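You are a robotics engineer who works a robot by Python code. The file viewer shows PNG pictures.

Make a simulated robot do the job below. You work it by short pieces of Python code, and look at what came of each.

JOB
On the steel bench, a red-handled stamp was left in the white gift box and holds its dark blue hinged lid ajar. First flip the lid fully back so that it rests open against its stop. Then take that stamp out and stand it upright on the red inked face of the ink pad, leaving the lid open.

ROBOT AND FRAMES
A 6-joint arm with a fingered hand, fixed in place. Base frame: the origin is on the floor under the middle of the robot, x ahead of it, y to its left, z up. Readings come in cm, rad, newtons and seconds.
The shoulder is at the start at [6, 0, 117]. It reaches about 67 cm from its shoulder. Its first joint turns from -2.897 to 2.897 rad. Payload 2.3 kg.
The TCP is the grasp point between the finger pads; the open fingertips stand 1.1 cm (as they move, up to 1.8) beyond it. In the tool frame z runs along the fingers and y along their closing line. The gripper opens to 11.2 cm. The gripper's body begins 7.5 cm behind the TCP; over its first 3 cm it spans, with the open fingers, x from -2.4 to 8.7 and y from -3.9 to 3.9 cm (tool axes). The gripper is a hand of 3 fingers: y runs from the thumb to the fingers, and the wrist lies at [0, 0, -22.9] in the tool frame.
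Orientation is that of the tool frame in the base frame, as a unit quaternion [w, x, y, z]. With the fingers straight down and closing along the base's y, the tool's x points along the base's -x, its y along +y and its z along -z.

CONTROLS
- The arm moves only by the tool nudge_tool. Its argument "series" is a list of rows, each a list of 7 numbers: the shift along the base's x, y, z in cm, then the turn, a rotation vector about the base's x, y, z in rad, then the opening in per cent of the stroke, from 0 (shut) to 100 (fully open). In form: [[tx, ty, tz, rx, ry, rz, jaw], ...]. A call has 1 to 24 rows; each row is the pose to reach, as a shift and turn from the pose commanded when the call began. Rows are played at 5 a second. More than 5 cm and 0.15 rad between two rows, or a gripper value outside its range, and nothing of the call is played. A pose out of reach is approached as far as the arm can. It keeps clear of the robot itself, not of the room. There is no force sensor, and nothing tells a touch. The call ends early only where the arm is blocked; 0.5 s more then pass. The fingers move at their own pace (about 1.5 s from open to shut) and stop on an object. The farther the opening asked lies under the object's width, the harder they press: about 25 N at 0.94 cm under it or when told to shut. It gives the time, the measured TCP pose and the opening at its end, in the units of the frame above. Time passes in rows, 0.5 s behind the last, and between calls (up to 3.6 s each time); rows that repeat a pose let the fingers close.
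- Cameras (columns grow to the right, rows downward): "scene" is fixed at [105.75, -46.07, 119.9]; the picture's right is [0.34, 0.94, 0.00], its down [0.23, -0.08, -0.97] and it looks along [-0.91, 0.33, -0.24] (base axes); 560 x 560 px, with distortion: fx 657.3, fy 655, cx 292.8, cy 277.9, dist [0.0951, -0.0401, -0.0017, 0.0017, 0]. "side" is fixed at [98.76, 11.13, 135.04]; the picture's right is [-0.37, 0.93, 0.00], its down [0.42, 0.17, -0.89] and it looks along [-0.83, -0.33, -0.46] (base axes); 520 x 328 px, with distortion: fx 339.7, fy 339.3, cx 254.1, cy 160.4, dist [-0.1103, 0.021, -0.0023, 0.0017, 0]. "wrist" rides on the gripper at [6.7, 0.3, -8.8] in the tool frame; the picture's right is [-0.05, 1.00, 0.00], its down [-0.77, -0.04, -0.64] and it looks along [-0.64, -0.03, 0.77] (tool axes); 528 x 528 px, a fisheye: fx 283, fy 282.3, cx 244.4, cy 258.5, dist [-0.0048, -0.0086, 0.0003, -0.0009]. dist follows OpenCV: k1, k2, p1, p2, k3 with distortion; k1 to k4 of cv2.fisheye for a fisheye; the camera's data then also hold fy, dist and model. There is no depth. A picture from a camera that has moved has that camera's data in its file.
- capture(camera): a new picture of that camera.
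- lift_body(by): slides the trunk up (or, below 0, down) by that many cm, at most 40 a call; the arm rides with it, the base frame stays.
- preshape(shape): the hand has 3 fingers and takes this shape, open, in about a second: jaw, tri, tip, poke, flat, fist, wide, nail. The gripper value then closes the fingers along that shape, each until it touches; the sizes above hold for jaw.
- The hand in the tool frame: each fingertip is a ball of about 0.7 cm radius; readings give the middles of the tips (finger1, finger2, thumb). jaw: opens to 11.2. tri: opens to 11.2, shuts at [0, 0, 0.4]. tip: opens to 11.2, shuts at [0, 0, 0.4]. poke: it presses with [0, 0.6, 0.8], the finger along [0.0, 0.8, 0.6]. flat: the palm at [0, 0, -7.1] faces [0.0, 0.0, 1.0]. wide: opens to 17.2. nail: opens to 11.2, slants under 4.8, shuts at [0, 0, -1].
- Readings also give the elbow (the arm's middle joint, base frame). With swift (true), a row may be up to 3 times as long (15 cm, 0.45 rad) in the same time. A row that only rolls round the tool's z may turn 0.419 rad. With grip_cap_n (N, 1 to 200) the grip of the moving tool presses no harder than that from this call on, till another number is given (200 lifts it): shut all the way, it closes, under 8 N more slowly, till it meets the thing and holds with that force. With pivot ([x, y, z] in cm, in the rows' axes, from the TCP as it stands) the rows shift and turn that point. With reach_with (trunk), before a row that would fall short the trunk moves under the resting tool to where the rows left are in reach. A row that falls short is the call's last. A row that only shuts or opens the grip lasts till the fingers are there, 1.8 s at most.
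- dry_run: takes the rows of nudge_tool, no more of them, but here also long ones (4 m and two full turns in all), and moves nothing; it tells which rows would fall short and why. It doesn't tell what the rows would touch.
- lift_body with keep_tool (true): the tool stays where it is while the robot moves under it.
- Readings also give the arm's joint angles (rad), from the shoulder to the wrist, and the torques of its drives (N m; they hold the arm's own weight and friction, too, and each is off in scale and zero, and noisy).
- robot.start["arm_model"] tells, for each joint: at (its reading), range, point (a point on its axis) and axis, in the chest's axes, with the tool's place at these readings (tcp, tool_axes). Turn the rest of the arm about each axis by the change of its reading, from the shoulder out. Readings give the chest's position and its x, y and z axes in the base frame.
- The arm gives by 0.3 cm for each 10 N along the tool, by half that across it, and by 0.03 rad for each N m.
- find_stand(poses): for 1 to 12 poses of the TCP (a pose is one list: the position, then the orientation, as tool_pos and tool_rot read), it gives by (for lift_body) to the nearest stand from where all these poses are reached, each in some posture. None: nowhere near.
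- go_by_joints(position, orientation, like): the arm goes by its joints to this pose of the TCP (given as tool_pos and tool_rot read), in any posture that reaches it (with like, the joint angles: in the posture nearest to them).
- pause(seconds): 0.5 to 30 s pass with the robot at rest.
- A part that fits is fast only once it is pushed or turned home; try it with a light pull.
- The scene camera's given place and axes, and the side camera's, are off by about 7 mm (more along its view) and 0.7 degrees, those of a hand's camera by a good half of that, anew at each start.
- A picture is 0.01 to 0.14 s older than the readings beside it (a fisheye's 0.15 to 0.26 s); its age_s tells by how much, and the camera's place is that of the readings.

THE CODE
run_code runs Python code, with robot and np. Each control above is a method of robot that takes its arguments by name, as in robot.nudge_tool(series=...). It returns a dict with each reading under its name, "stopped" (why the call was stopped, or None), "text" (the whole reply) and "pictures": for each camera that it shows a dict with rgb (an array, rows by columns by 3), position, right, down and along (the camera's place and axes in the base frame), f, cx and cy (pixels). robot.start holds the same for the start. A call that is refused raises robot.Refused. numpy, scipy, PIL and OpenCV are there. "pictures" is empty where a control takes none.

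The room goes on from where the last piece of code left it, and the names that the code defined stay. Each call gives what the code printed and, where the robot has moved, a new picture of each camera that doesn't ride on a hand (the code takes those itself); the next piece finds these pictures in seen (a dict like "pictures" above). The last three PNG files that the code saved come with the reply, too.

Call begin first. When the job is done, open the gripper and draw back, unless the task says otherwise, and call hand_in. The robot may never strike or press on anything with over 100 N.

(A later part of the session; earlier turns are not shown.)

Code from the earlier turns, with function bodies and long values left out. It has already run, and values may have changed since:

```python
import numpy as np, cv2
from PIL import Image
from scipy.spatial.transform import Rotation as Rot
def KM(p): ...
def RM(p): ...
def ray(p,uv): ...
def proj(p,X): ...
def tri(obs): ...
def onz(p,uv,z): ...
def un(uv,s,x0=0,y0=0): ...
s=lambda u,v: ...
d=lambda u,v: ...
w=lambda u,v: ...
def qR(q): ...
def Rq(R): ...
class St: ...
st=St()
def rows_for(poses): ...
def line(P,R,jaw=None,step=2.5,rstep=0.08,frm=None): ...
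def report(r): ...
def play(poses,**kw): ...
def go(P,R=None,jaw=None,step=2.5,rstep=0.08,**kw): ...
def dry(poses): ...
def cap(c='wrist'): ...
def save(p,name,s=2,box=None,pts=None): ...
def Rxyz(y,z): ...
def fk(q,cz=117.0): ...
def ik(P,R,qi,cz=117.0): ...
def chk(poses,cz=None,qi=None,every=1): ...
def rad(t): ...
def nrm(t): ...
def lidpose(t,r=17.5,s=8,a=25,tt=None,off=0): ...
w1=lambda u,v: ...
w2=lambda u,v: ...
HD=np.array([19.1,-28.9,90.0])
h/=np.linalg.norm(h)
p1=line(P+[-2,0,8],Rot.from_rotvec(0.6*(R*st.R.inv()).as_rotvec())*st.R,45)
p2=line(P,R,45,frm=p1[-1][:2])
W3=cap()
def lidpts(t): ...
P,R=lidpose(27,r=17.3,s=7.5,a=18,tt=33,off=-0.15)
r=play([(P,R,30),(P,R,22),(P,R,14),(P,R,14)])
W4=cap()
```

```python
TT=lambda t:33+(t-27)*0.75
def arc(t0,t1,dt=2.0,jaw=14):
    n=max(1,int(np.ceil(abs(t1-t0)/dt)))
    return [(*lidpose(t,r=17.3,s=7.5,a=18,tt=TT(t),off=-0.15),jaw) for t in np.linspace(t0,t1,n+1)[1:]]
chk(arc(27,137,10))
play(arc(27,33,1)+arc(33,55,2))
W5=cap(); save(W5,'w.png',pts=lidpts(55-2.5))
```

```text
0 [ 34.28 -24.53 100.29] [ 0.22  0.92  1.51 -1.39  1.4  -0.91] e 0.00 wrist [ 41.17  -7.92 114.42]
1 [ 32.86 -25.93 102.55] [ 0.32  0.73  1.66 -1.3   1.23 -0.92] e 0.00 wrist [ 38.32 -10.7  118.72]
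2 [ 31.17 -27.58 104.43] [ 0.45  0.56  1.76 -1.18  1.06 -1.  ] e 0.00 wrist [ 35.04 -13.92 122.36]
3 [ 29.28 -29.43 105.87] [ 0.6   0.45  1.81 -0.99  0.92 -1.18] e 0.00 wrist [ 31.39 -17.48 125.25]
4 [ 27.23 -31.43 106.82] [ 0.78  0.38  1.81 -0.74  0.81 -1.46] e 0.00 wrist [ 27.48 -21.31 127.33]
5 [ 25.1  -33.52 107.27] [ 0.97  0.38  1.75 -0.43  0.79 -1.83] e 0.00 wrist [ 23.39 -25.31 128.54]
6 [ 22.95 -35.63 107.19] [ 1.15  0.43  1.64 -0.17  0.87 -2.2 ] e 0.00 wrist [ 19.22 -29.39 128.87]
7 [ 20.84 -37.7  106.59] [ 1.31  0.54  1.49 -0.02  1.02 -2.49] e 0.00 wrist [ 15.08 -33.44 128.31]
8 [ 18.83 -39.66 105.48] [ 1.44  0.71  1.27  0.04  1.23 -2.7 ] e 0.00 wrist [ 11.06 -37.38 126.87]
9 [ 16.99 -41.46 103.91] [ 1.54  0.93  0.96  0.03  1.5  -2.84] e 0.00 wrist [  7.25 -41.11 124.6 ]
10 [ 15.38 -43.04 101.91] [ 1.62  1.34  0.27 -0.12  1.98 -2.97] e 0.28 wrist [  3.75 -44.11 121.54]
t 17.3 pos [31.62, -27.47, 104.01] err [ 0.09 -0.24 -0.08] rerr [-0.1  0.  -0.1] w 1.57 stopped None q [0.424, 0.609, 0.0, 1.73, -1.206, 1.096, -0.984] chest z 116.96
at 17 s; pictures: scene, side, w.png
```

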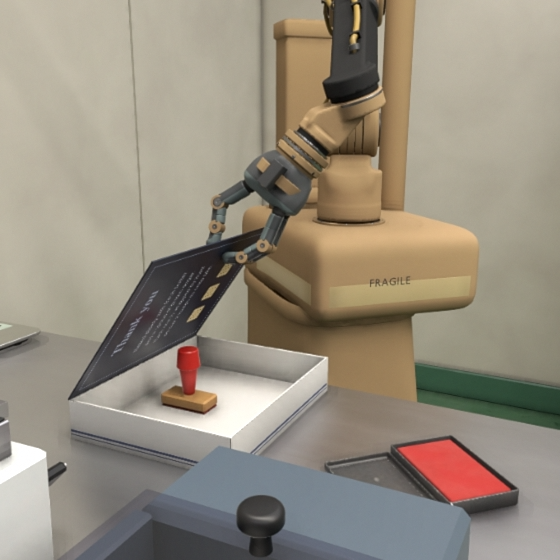

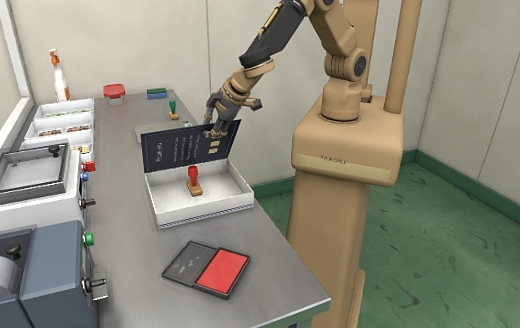

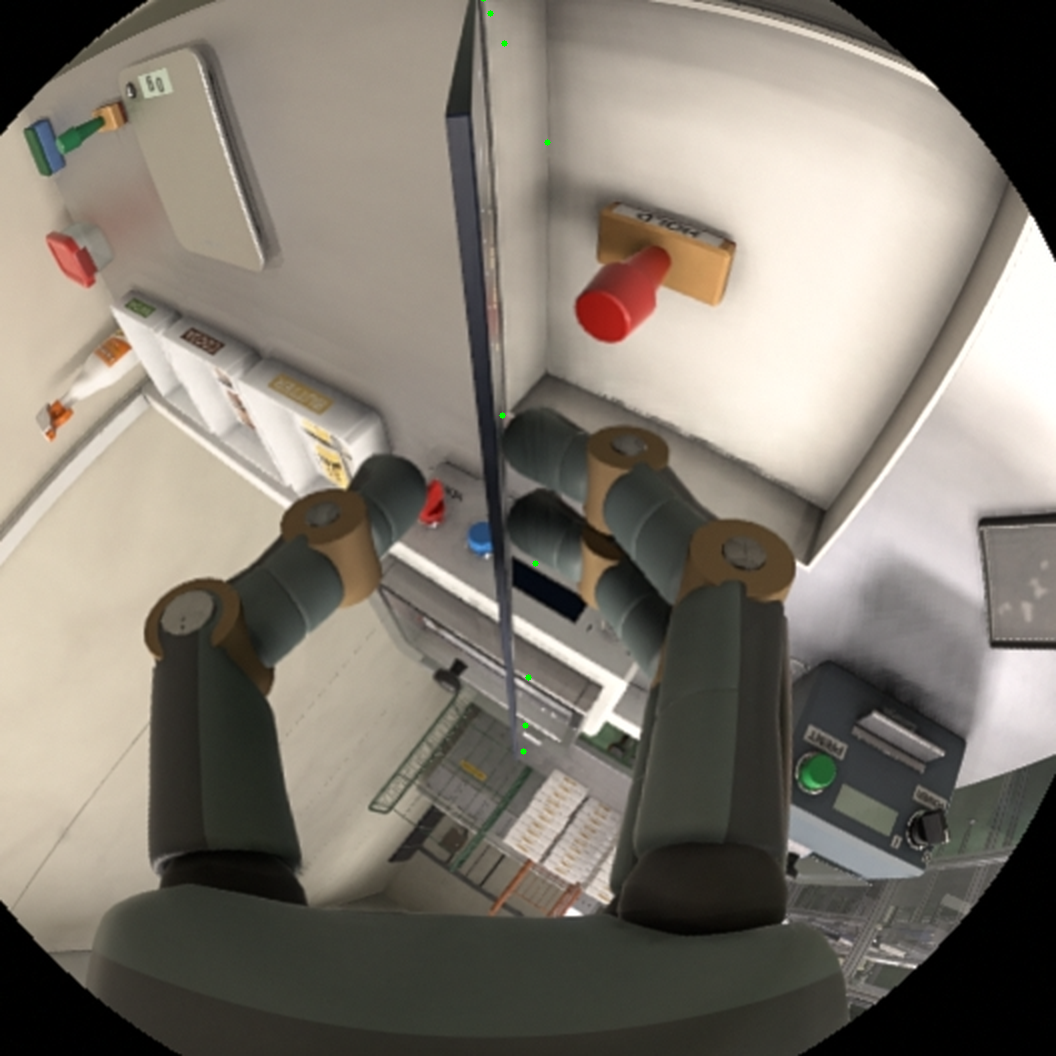

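```python
play(arc(55,88,2)+arc(88,95,1))
W6=cap(); save(W6,'w.png',pts=lidpts(95))
```

```text
t 23.0 pos [23.55, -35.43, 107.2] err [ 0.17 -0.22 -0.05] rerr [-0.2  0.2  0.2] w 1.57 stopped None q [1.11, 0.428, 0.0, 1.653, -0.225, 0.848, -2.128] chest z 116.93
at 23 s; pictures: scene, side, w.png
```

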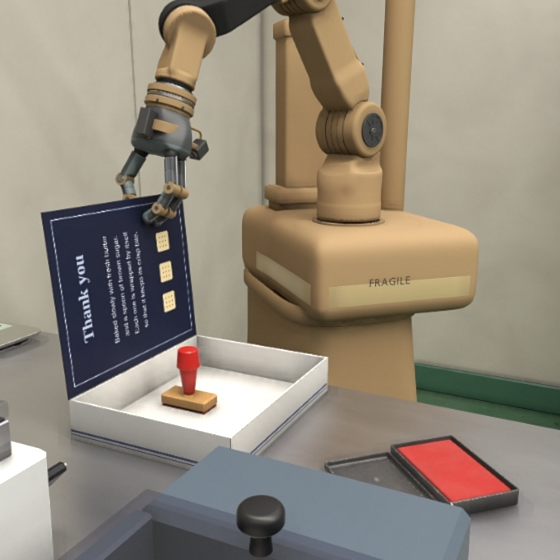

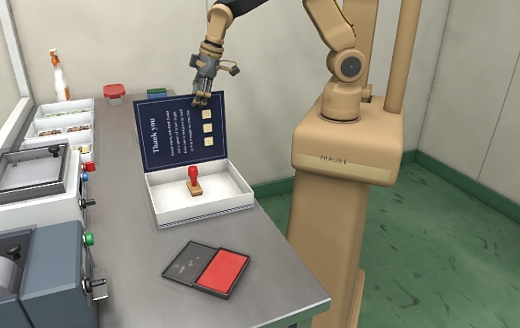

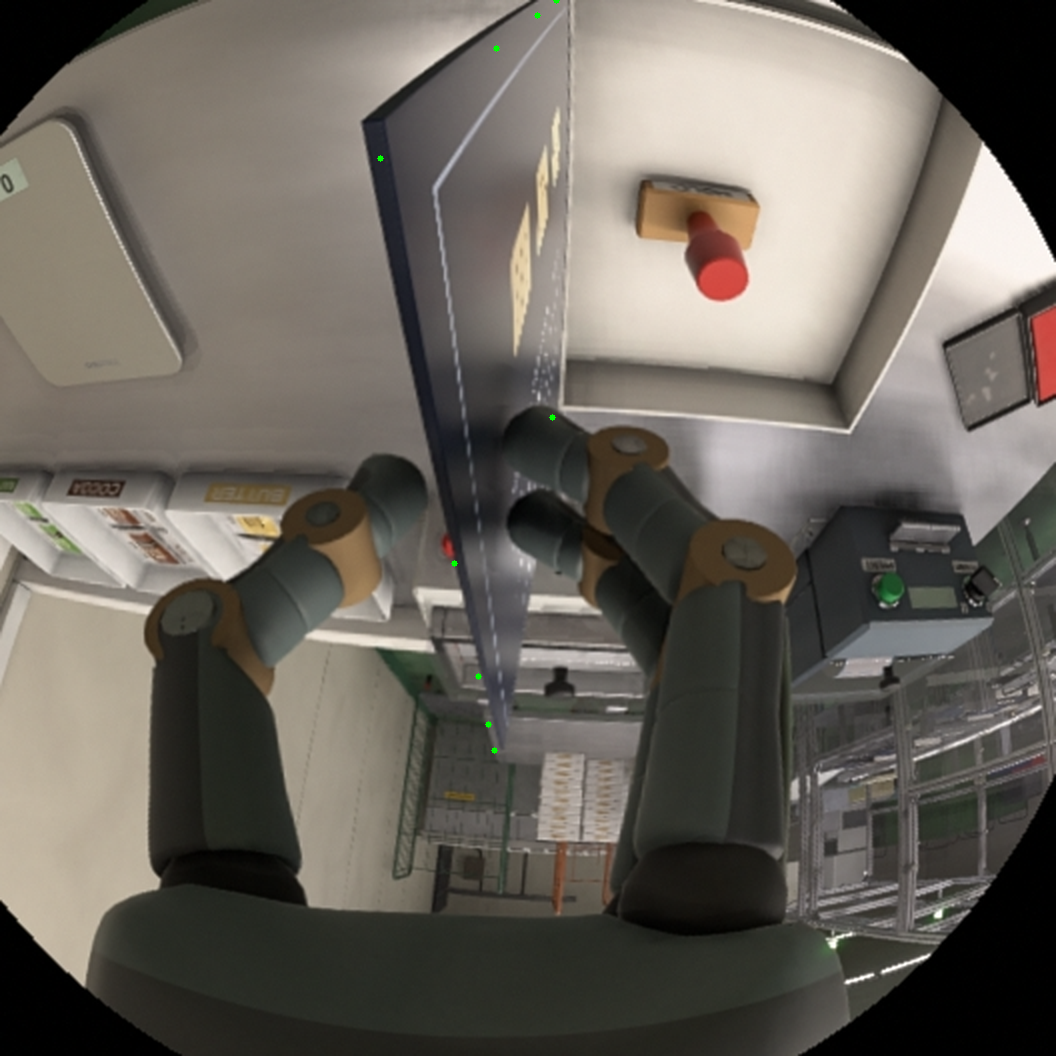

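```python
def look(tag):
    W=cap(); S=cap('scene')
    a=np.array(Image.fromarray(W['rgb']).crop((100,0,400,400)).resize((600,800),Image.LANCZOS))
    b=np.array(Image.fromarray(S['rgb']).crop((0,130,350,480)).resize((800,800),Image.LANCZOS))
    Image.fromarray(np.hstack([a,b])).save(tag+'.png'); return W,S
play(arc(95,99,1)); robot.pause(seconds=0.5); look('a')
play(arc(99,102,1)); robot.pause(seconds=0.5); look('b');
```

```text
t 24.1 pos [22.68, -36.27, 107.23] err [ 0.16 -0.22  0.12] rerr [-0.1 -0.2  0.4] w 1.57 stopped None q [1.178, 0.459, 0.0, 1.604, -0.131, 0.894, -2.265] chest z 116.93
t 25.5 pos [21.93, -36.85, 106.88] err [ 0.05 -0.18 -0.07] rerr [-0.   0.2  0.3] w 1.57 stopped None q [1.223, 0.492, 0.0, 1.555, -0.089, 0.944, -2.351] chest z 116.93
at 26 s; pictures: scene, side, a.png, b.png
```

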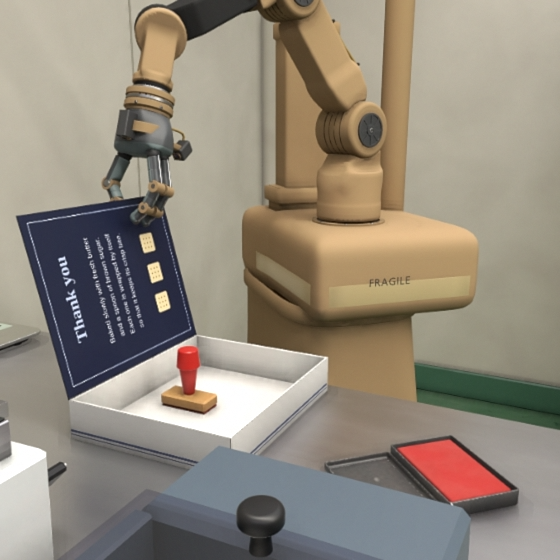

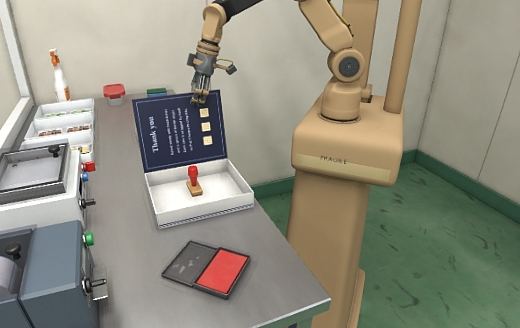

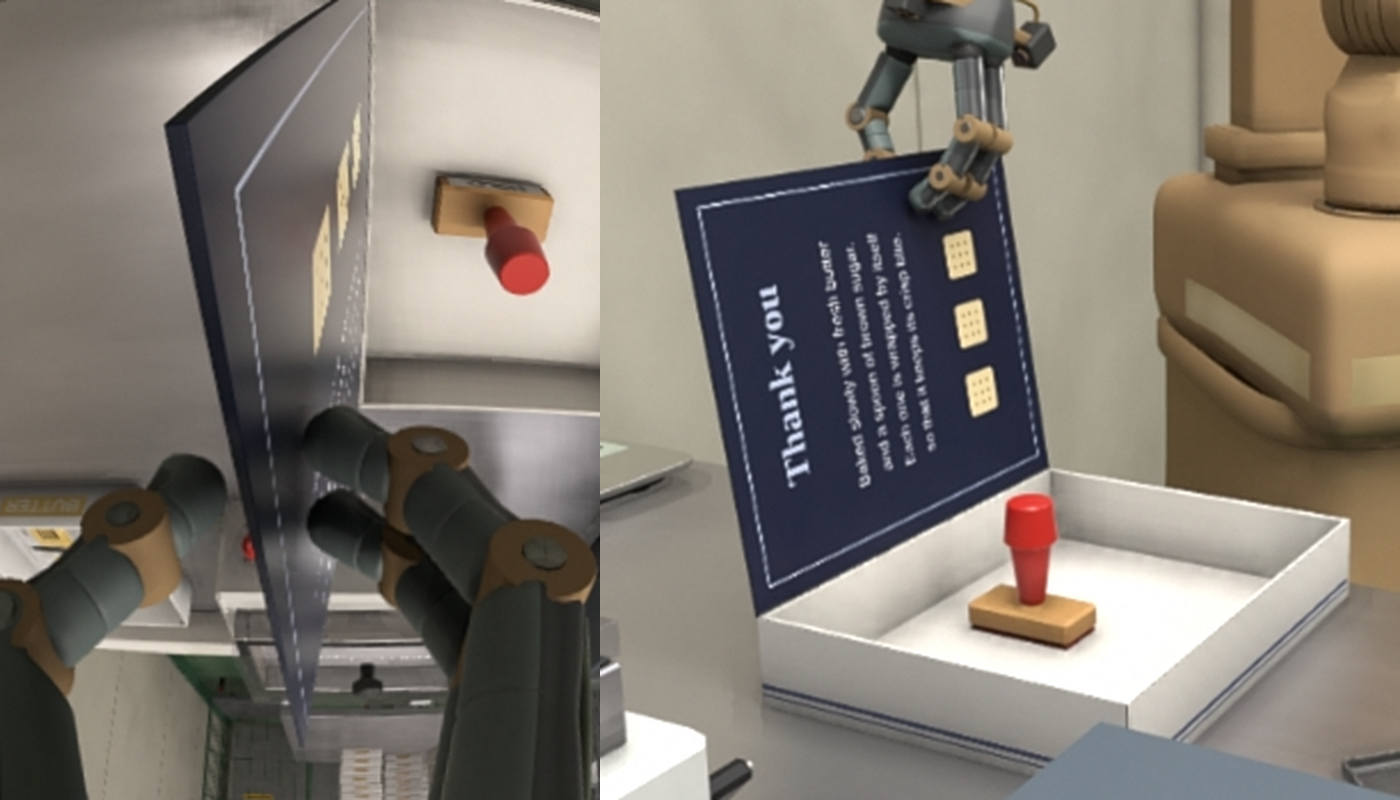

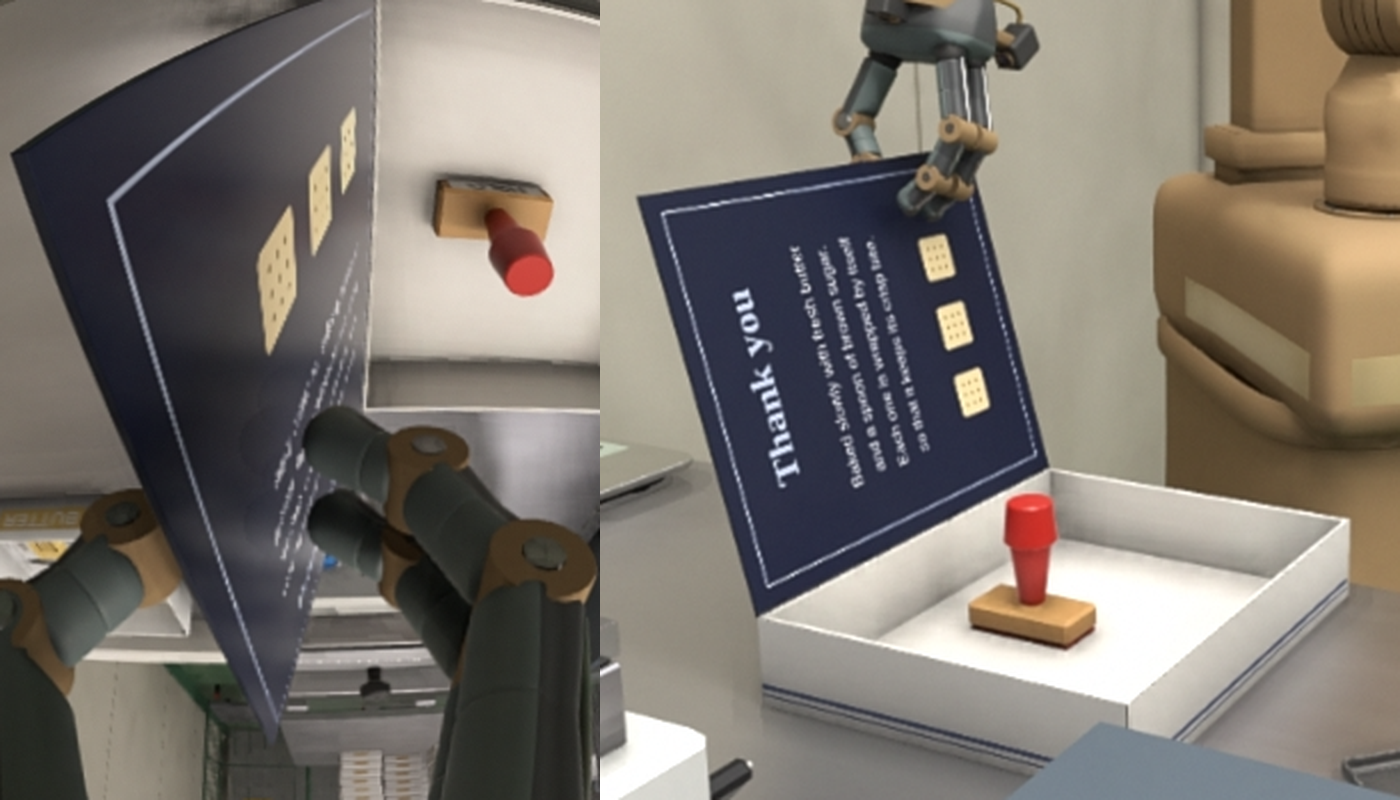

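```python
play(arc(102,105.5,1)); robot.pause(seconds=0.7); look('a');
```

```text
t 27.5 pos [21.2, -37.53, 106.59] err [ 0.05 -0.14 -0.12] rerr [0.2 0.  0.4] w 1.57 stopped None q [1.279, 0.536, 0.0, 1.497, -0.037, 1.005, -2.454] chest z 116.93
at 28 s; pictures: scene, side, a.png
```

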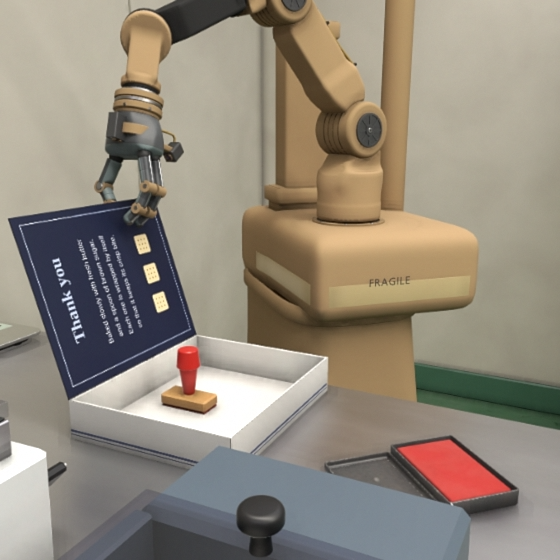

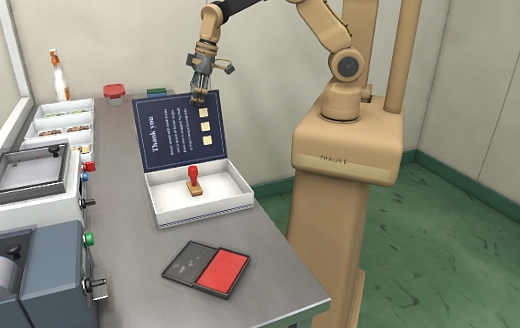

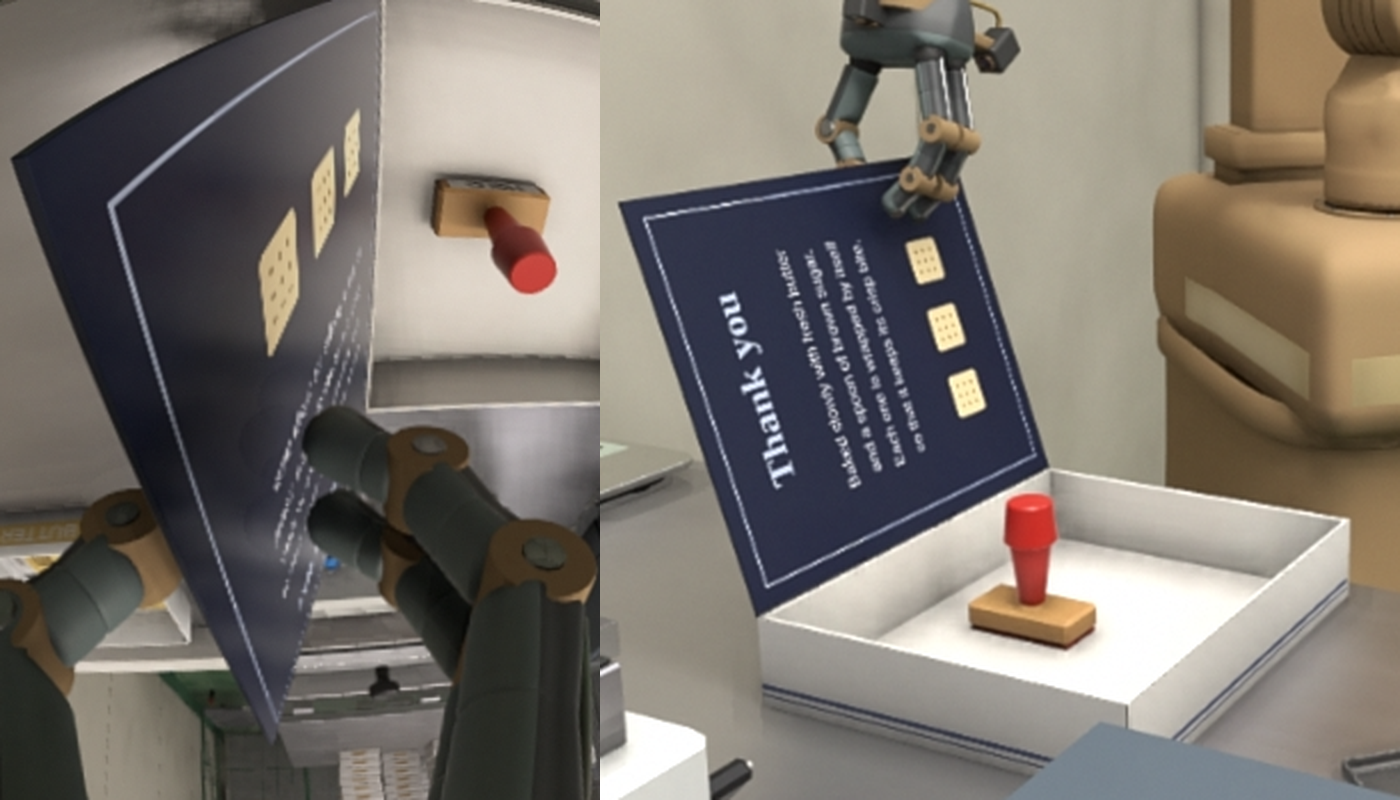

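```python
def lidedge(W):
    a=W['rgb'].astype(int); out=[]
    for v in (110,140,170,200):
        row=a[v-1:v+2,60:260].mean(0); m=(row[:,2]>row[:,0]+6)&(row.sum(1)<230)
        idx=[i for i in range(len(m)-5) if m[i:i+5].all()]
        out.append(60+idx[0] if idx else -1)
    return np.array(out)
t=105.5; e0=lidedge(cap()); print(e0)
while t<121:
    play(arc(t,t+3,1)); t+=3; robot.pause(seconds=0.7)
    W,S=look('a'); e=lidedge(W); print(t,e)
    if np.median(e-e0)>6 or (e<0).any(): break
    e0=e
```

```text
[121 132 143 156]
t 29.1 pos [20.55, -38.11, 106.32] err [ 0.02 -0.11 -0.13] rerr [-0.2 -0.   0.4] w 1.57 stopped None q [1.323, 0.572, 0.0, 1.454, 0.0, 1.044, -2.527] chest z 116.93
108.5 [118 129 141 153]
t 30.8 pos [19.96, -38.83, 106.05] err [ 0.04 -0.23 -0.1 ] rerr [0.3 0.  0.3] w 1.57 stopped None q [1.367, 0.628, 0.0, 1.37, 0.012, 1.127, -2.595] chest z 116.93
111.5 [120 131 143 155]
t 32.5 pos [19.36, -39.5, 105.65] err [ 0.04 -0.32 -0.15] rerr [-0.1 -0.2  0.2] w 1.57 stopped None q [1.403, 0.672, 0.0, 1.323, 0.044, 1.168, -2.656] chest z 116.93
114.5 [116 127 139 152]
t 34.3 pos [18.83, -39.94, 105.31] err [ 0.1  -0.19 -0.1 ] rerr [0.1 0.1 0.4] w 1.57 stopped None q [1.436, 0.733, 0.0, 1.229, 0.037, 1.253, -2.704] chest z 116.93
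117.5 [118 130 142 154]
t 35.9 pos [18.33, -40.59, 104.97] err [ 0.17 -0.28 -0.01] rerr [ 0.2 -0.1  0.4] w 1.57 stopped None q [1.471, 0.796, 0.0, 1.14, 0.038, 1.335, -2.754] chest z 117.0
120.5 [121 132 143 156]
t 37.5 pos [17.68, -41.03, 104.52] err [ 0.07 -0.18  0.01] rerr [ 0.  -0.2  0.3] w 1.57 stopped None q [1.503, 0.857, 0.0, 1.054, 0.035, 1.41, -2.8] chest z 117.0
123.5 [123 134 145 158]
at 38 s; pictures: scene, side, a.png
```

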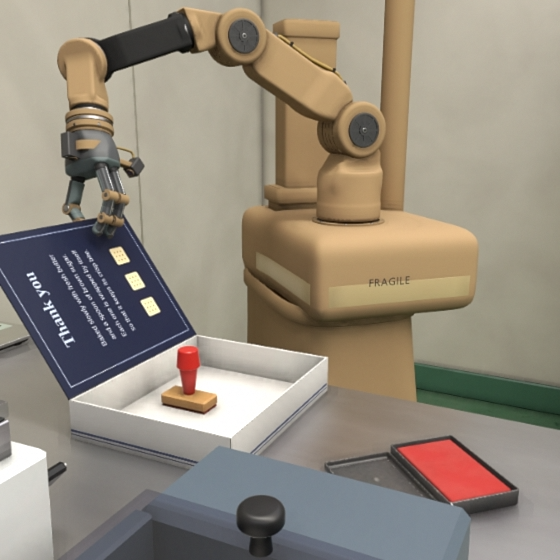

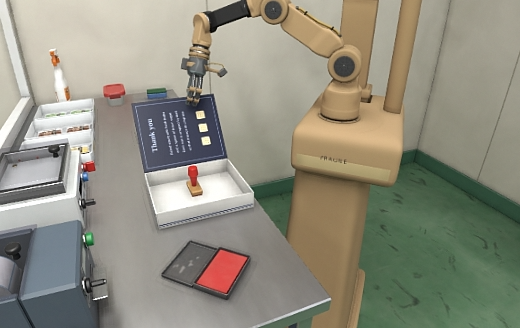

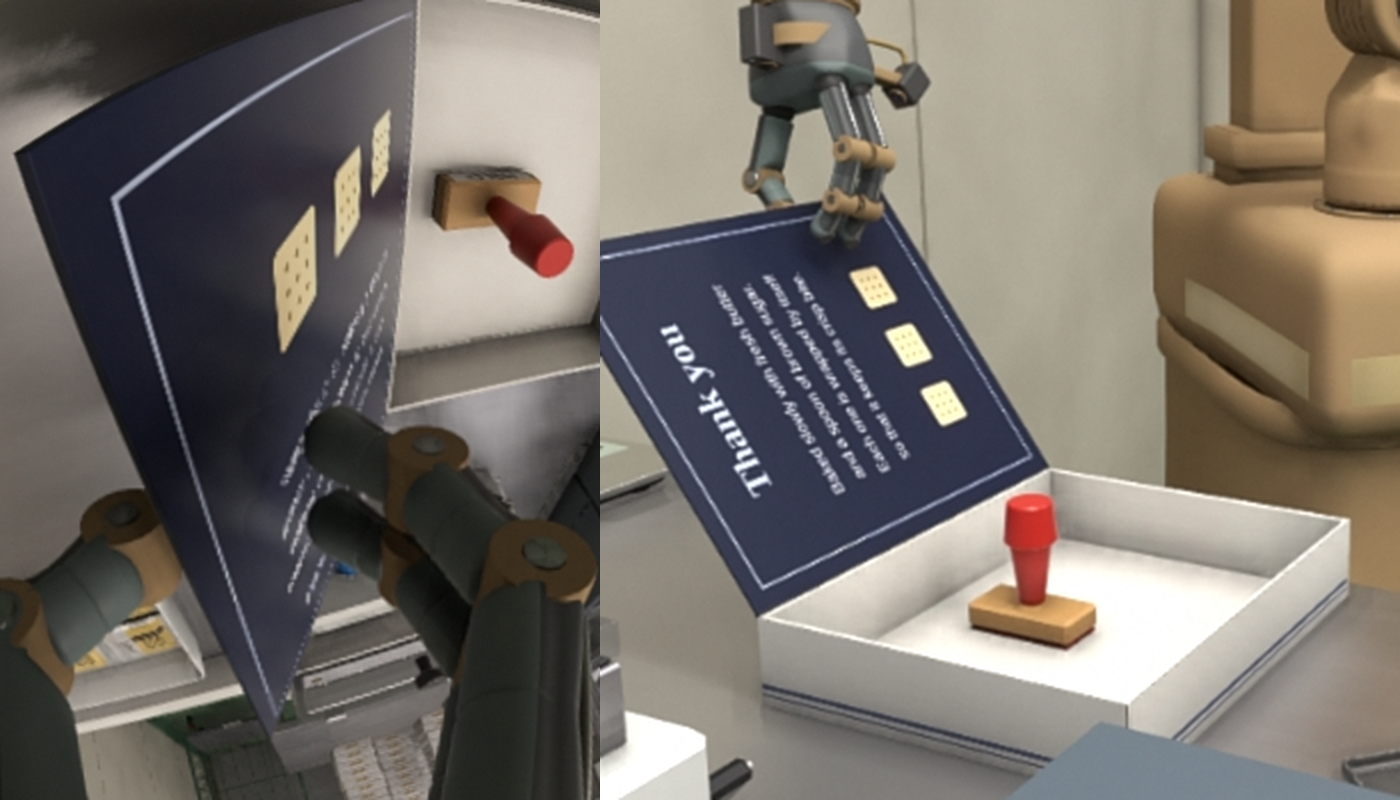

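```python
for cz in (117,110):
  for a1,lag in ((18,25),(30,25),(38,25)):
    print('cz',cz,'a',a1,'lag',lag)
    ps=[]
    for t_ in np.arange(123.5,185,7.5):
        k=min(1,(t_-123.5)/15)
        ps.append((*lidpose(t_,r=17.3,s=7.5-2*k,a=18+(a1-18)*k,tt=max(TT(123.5),t_-lag),off=-0.15),14))
    chk(ps,cz)
```

```text
cz 117 a 18 lag 25
0 [ 17.61 -40.85 104.51] [ 1.51  0.84  1.08  0.04  1.39 -2.8 ] e 0.00 wrist [  8.55 -39.83 125.48]
1 [ 15.62 -41.41 103.15] [ 1.56  0.9   1.04  0.05  1.41 -2.86] e 0.00 wrist [  6.4  -40.55 124.07]
2 [ 13.76 -41.82 101.58] [ 1.65  1.11  0.74 -0.    1.69 -2.99] e 0.00 wrist [  2.62 -42.84 121.53]
3 [ 12.76 -42.8   99.8 ] [ 1.69  1.36  0.35 -0.06  1.94 -3.  ] e 1.39 wrist [  0.55 -43.99 118.76]
4 [ 11.93 -43.61  97.85] [ 1.74  1.47  0.27 -0.    1.97 -3.  ] e 3.23 wrist [ -1.4  -43.76 115.8 ]
5 [ 11.29 -44.24  95.77] [ 1.78  1.55  0.24  0.06  1.97 -3.  ] e 5.07 wrist [ -3.07 -43.25 112.78]
6 [ 10.86 -44.67  93.6 ] [ 1.81  1.63  0.23  0.13  1.97 -3.  ] e 6.87 wrist [ -4.43 -42.53 109.73]
7 [ 10.62 -44.9   91.36] [ 1.84  1.7   0.22  0.19  1.97 -3.  ] e 8.62 wrist [ -5.48 -41.62 106.68]
8 [ 10.6  -44.92  89.09] [ 1.86  1.77  0.22  0.26  1.97 -3.  ] e 10.30 wrist [ -6.24 -40.53 103.66]
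cz 117 a 30 lag 25
0 [ 17.61 -40.85 104.51] [ 1.51  0.84  1.08  0.04  1.39 -2.8 ] e 0.00 wrist [  8.55 -39.83 125.48]
1 [ 15.62 -41.41 103.15] [ 1.6   0.82  1.24  0.23  1.23 -2.93] e 0.00 wrist [  5.   -38.78 123.24]
2 [ 13.76 -41.82 101.58] [ 1.69  0.93  1.15  0.31  1.32 -3.  ] e 1.43 wrist [  1.41 -39.79 120.61]
3 [ 12.76 -42.8   99.8 ] [ 1.74  1.21  0.71  0.21  1.64 -3.  ] e 1.73 wrist [ -1.24 -42.71 117.64]
4 [ 11.93 -43.61  97.85] [ 1.8   1.62  0.03  0.11  2.02 -3.  ] e 1.47 wrist [ -3.89 -42.85 113.9 ]
5 [ 11.29 -44.24  95.77] [ 1.83  1.65  0.12  0.2   1.96 -3.  ] e 2.97 wrist [ -5.34 -42.35 110.81]
6 [ 10.86 -44.67  93.6 ] [ 1.86  1.7   0.17  0.28  1.94 -3.  ] e 4.66 wrist [ -6.46 -41.52 107.7 ]
7 [ 10.62 -44.9   91.36] [ 1.89  1.76  0.19  0.34  1.92 -3.  ] e 6.34 wrist [ -7.28 -40.47 104.6 ]
8 [ 10.6  -44.92  89.09] [ 1.91  1.82  0.22  0.41  1.91 -3.  ] e 7.96 wrist [ -7.8  -39.25 101.55]
cz 117 a 38 lag 25
0 [ 17.61 -40.85 104.51] [ 1.51  0.84  1.08  0.04  1.39 -2.8 ] e 0.00 wrist [  8.55 -39.83 125.48]
1 [ 15.62 -41.41 103.15] [ 1.62  0.78  1.35  0.36  1.13 -3.  ] e 0.09 wrist [  4.22 -37.66 122.62]
2 [ 13.76 -41.82 101.58] [ 1.69  0.88  1.27  0.44  1.19 -3.  ] e 3.11 wrist [  1.31 -38.59 120.35]
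3 [ 12.76 -42.8   99.8 ] [ 1.75  1.13  0.91  0.36  1.47 -3.  ] e 3.13 wrist [ -1.67 -41.49 117.18]
4 [ 11.93 -43.61  97.85] [ 1.83  1.66  0.03  0.23  1.96 -3.  ] e 1.39 wrist [ -5.27 -42.38 112.44]
5 [ 11.29 -44.24  95.77] [ 1.87  1.73  0.03  0.3   1.95 -3.  ] e 1.76 wrist [ -6.67 -41.51 109.21]
6 [ 10.86 -44.67  93.6 ] [ 1.89  1.77  0.1   0.38  1.91 -3.  ] e 3.27 wrist [ -7.61 -40.66 106.1 ]
7 [ 10.62 -44.9   91.36] [ 1.92  1.81  0.16  0.45  1.89 -3.  ] e 4.86 wrist [ -8.22 -39.61 103.06]
8 [ 10.6  -44.92  89.09] [ 1.93  1.86  0.21  0.51  1.87 -3.  ] e 6.43 wrist [ -8.55 -38.34 100.05]
cz 110 a 18 lag 25
0 [ 17.61 -40.85 104.51] [ 1.51  0.81  0.81 -0.13  1.75 -2.81] e 0.00 wrist [  8.55 -39.83 125.48]
1 [ 15.62 -41.41 103.15] [ 1.56  0.86  0.79 -0.12  1.76 -2.87] e 0.00 wrist [  6.4  -40.55 124.07]
2 [ 13.76 -41.82 101.58] [ 1.65  1.08  0.48 -0.17  2.03 -3.  ] e 0.27 wrist [  2.74 -42.51 121.52]
3 [ 12.76 -42.8   99.8 ] [ 1.7   1.19  0.38 -0.12  2.08 -3.  ] e 1.88 wrist [  0.52 -43.15 118.54]
4 [ 11.93 -43.61  97.85] [ 1.74  1.3   0.31 -0.06  2.11 -3.  ] e 3.43 wrist [ -1.55 -43.42 115.34]
5 [ 11.29 -44.24  95.77] [ 1.78  1.4   0.27  0.01  2.13 -3.  ] e 4.94 wrist [ -3.37 -43.35 112.  ]
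6 [ 10.86 -44.67  93.6 ] [ 1.82  1.49  0.24  0.07  2.14 -3.  ] e 6.40 wrist [ -4.88 -43.02 108.59]
7 [ 10.62 -44.9   91.36] [ 1.85  1.57  0.23  0.14  2.15 -3.  ] e 7.81 wrist [ -6.06 -42.44 105.14]
8 [ 10.6  -44.92  89.09] [ 1.87  1.65  0.22  0.2   2.16 -3.  ] e 9.15 wrist [ -6.91 -41.64 101.69]
cz 110 a 30 lag 25
0 [ 17.61 -40.85 104.51] [ 1.51  0.81  0.81 -0.13  1.75 -2.81] e 0.00 wrist [  8.55 -39.83 125.48]
1 [ 15.62 -41.41 103.15] [ 1.6   0.73  1.06  0.07  1.51 -2.89] e 0.00 wrist [  5.   -38.78 123.24]
2 [ 13.76 -41.82 101.58] [ 1.71  0.81  1.07  0.22  1.53 -3.  ] e 0.54 wrist [  0.62 -39.27 120.05]
3 [ 12.76 -42.8   99.8 ] [ 1.75  1.06  0.71  0.15  1.79 -3.  ] e 1.08 wrist [ -1.67 -42.01 117.32]
4 [ 11.93 -43.61  97.85] [ 1.8   1.44  0.09  0.05  2.16 -3.  ] e 1.29 wrist [ -4.1  -42.9  113.65]
5 [ 11.29 -44.24  95.77] [ 1.84  1.49  0.16  0.14  2.11 -3.  ] e 2.53 wrist [ -5.74 -42.75 110.19]
6 [ 10.86 -44.67  93.6 ] [ 1.87  1.56  0.19  0.22  2.1  -3.  ] e 3.90 wrist [ -7.04 -42.27 106.67]
7 [ 10.62 -44.9   91.36] [ 1.9   1.63  0.21  0.28  2.09 -3.  ] e 5.26 wrist [ -7.99 -41.55 103.15]
8 [ 10.6  -44.92  89.09] [ 1.92  1.7   0.23  0.35  2.09 -3.  ] e 6.57 wrist [ -8.6  -40.62  99.65]
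cz 110 a 38 lag 25
0 [ 17.61 -40.85 104.51] [ 1.51  0.81  0.81 -0.13  1.75 -2.81] e 0.00 wrist [  8.55 -39.83 125.48]
1 [ 15.62 -41.41 103.15] [ 1.62  0.67  1.2   0.19  1.39 -2.93] e 0.00 wrist [  4.14 -37.62 122.57]
2 [ 13.76 -41.82 101.58] [ 1.72  0.72  1.26  0.38  1.35 -3.  ] e 1.88 wrist [  0.4  -37.53 119.48]
3 [ 12.76 -42.8   99.8 ] [ 1.77  0.94  0.98  0.33  1.57 -3.  ] e 2.12 wrist [ -2.18 -40.31 116.68]
4 [ 11.93 -43.61  97.85] [ 1.84  1.5   0.03  0.16  2.13 -3.  ] e 0.99 wrist [ -5.67 -42.46 112.23]
5 [ 11.29 -44.24  95.77] [ 1.88  1.59  0.03  0.23  2.12 -3.  ] e 1.02 wrist [ -7.24 -42.03 108.62]
6 [ 10.86 -44.67  93.6 ] [ 1.9   1.61  0.14  0.32  2.07 -3.  ] e 2.29 wrist [ -8.28 -41.66 105.15]
7 [ 10.62 -44.9   91.36] [ 1.92  1.66  0.2   0.39  2.05 -3.  ] e 3.60 wrist [ -9.02 -40.91 101.65]
8 [ 10.6  -44.92  89.09] [ 1.94  1.73  0.24  0.45  2.04 -3.  ] e 4.88 wrist [ -9.44 -39.9   98.18]
at 38 s; pictures: none, as the robot has not moved
```

```python
def pose2(t_):
    k=min(1,(t_-123.5)/15)
    return (*lidpose(t_,r=17.3,s=7.5-2*k,a=18,tt=TT(123.5)+(t_-123.5)*0.4,off=-0.15),14)
chk([pose2(x) for x in np.arange(123.5,150,3)])
e0=lidedge(cap())
while t<137:
    play([pose2(t+1),pose2(t+2),pose2(t+3)]); t+=3; robot.pause(seconds=0.7)
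    W,S=look('a'); e=lidedge(W); print(t,e)
    if np.median(e-e0)>6 or (e<0).any(): break
    e0=e
```

```text
0 [ 17.61 -40.85 104.51] [ 1.51  0.84  1.08  0.04  1.39 -2.8 ] e 0.00 wrist [  8.55 -39.83 125.48]
1 [ 16.8  -41.09 104.  ] [ 1.54  0.88  1.04  0.04  1.43 -2.83] e 0.00 wrist [  7.43 -40.37 124.84]
2 [ 16.01 -41.3  103.44] [ 1.56  0.92  1.    0.04  1.47 -2.87] e 0.00 wrist [  6.32 -40.9  124.16]
3 [ 15.23 -41.5  102.86] [ 1.59  0.96  0.95  0.04  1.51 -2.9 ] e 0.00 wrist [  5.24 -41.39 123.43]
4 [ 14.49 -41.67 102.23] [ 1.61  1.01  0.89  0.03  1.55 -2.93] e 0.00 wrist [  4.19 -41.87 122.65]
5 [ 13.76 -41.82 101.58] [ 1.64  1.06  0.83  0.02  1.6  -2.97] e 0.00 wrist [  3.16 -42.32 121.83]
6 [ 13.34 -42.24 100.89] [ 1.65  1.14  0.71 -0.01  1.68 -2.99] e 0.00 wrist [  2.43 -43.02 120.97]
7 [ 12.95 -42.62 100.17] [ 1.67  1.23  0.56 -0.04  1.77 -3.  ] e 0.11 wrist [  1.83 -43.64 120.1 ]
8 [ 12.58 -42.98  99.42] [ 1.68  1.31  0.44 -0.07  1.83 -3.  ] e 0.45 wrist [  1.4  -43.95 119.25]
t 39.0 pos [16.88, -41.38, 104.03] err [ 0.08 -0.29  0.03] rerr [-0.1 -0.2  0.4] w 1.57 stopped None q [1.531, 0.894, 0.0, 1.018, 0.04, 1.44, -2.838] chest z 117.0
126.5 [120 131 143 155]
t 40.9 pos [16.07, -41.47, 103.31] err [ 0.06 -0.17 -0.13] rerr [-0.   0.3  0.3] w 1.57 stopped None q [1.557, 0.932, 0.0, 0.976, 0.03, 1.477, -2.866] chest z 117.0
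129.5 [129 130 142 155]
t 42.4 pos [15.28, -41.81, 102.78] err [ 0.05 -0.31 -0.08] rerr [-0.1  0.2  0.2] w 1.57 stopped None q [1.583, 0.981, 0.0, 0.906, 0.021, 1.532, -2.901] chest z 117.0
132.5 [150 135 146 159]
t 44.0 pos [14.59, -41.88, 102.34] err [ 0.1  -0.21  0.11] rerr [-0.1  0.1  0.3] w 1.57 stopped None q [1.609, 1.025, 0.0, 0.859, 0.017, 1.569, -2.934] chest z 117.0
135.5 [176 140 144 157]
t 45.7 pos [13.78, -42.11, 101.49] err [ 0.02 -0.29 -0.09] rerr [-0.2  0.   0.3] w 1.57 stopped None q [1.634, 1.079, 0.0, 0.791, 0.005, 1.621, -2.965] chest z 117.0
138.5 [198 161 145 158]
at 46 s; pictures: scene, side, a.png
```

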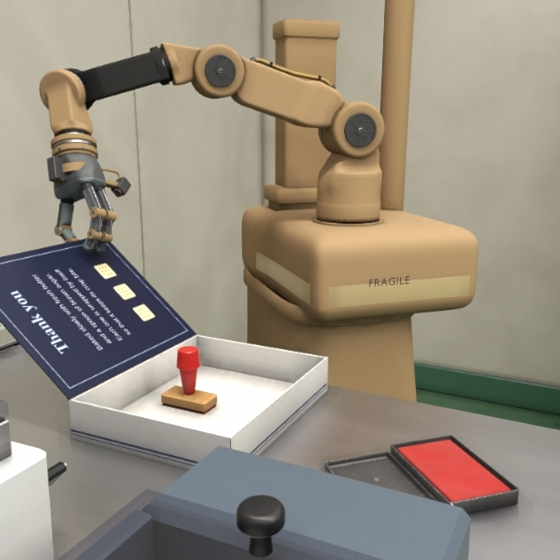

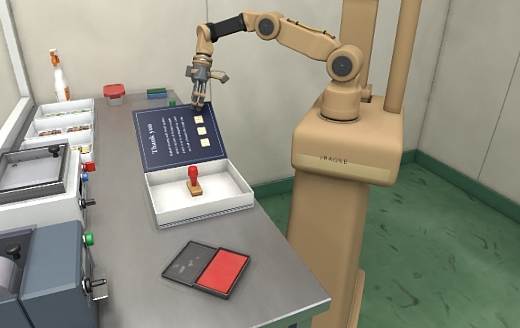

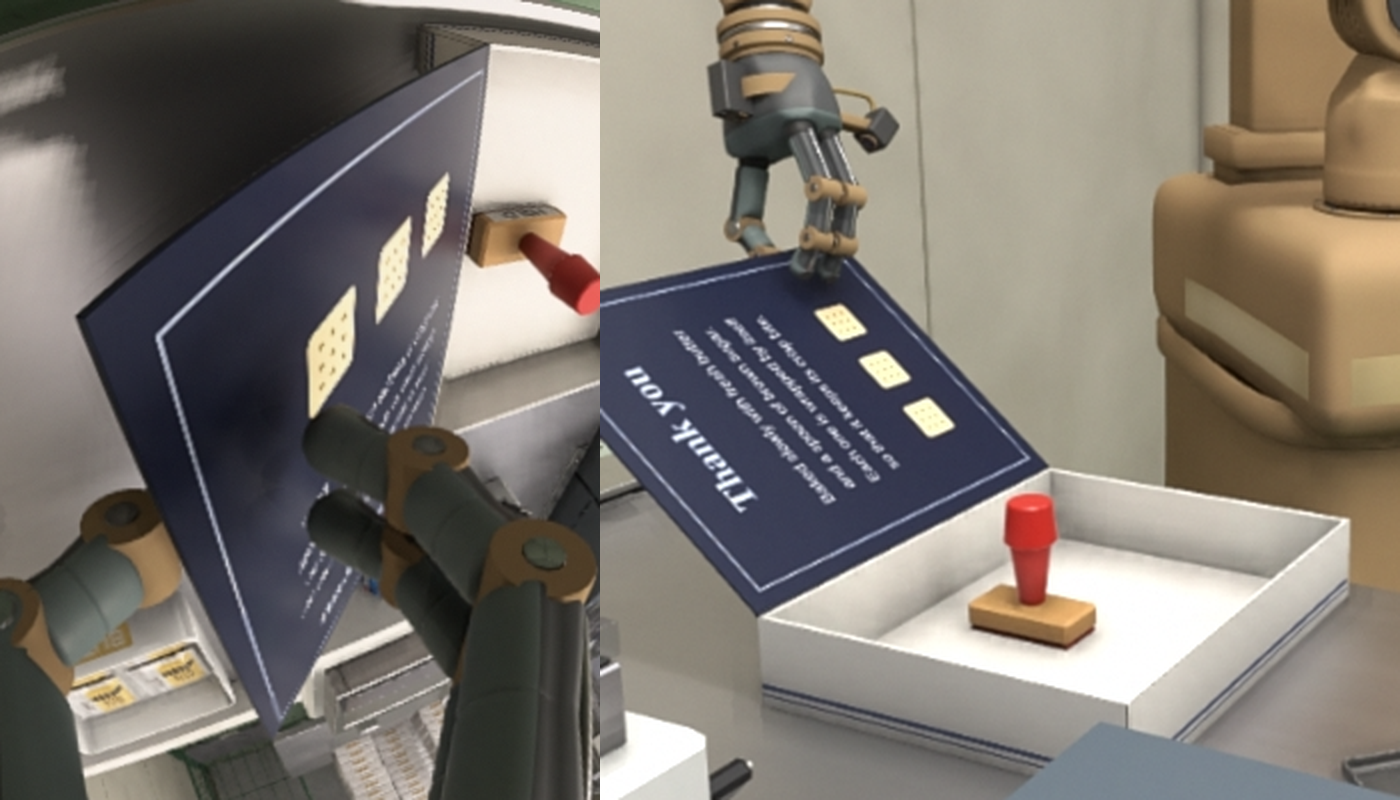

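```python
Wn=cap(); r=st.r; Rt=qR(r['tool_rot']); Pt=np.array(r['tool_pos'])
def toolray(uv):
    o,d_=ray(Wn,un(uv,2)); return Rt.inv().apply(o-Pt),Rt.inv().apply(d_)
def onx(uv,x):
    o,d_=toolray(uv); return o+d_*(x-o[0])/d_[0]
for name,uv,x in [('th tip',(390,492),0),('th dip',(322,514),0.85),('th pip',(188,612),0.95),('th base',(228,880),0.5),('f tip',(545,445),1),('f dip',(628,444),1.85),('f pip',(743,552),1.95),('f base',(700,870),1.5)]: print(name,onx(uv,x))
print('w5')
for name,uv,x in [('th tip',(303,497),0),('th dip',(244,521),0.85),('th pip',(131,631),0.95),('f dip',(719,453),1.85),('f pip',(814,570),1.95)]: print(name,onx(uv,x))
save(Wn,'w.png',pts=lidpts(141))
Sn=cap('scene'); save(Sn,'s.png',s=4,box=(0,130,260,430),pts=lidpts(141))
```

```text
th tip [ 0.   -2.03  0.11]
th dip [ 0.85 -2.87 -1.58]
th pip [ 0.95 -4.53 -3.94]
th base [ 0.5  -2.96 -7.7 ]
f tip [1.   1.06 0.05]
f dip [ 1.85  2.29 -1.33]
f pip [ 1.95  3.27 -4.06]
f base [ 1.5   1.94 -7.74]
w5
th tip [ 0.   -3.9   0.09]
th dip [ 0.85 -4.35 -1.69]
th pip [ 0.95 -5.47 -4.38]
f dip [ 1.85  3.76 -1.64]
f pip [ 1.95  4.17 -4.47]
at 46 s; pictures: w.png, s.png
```

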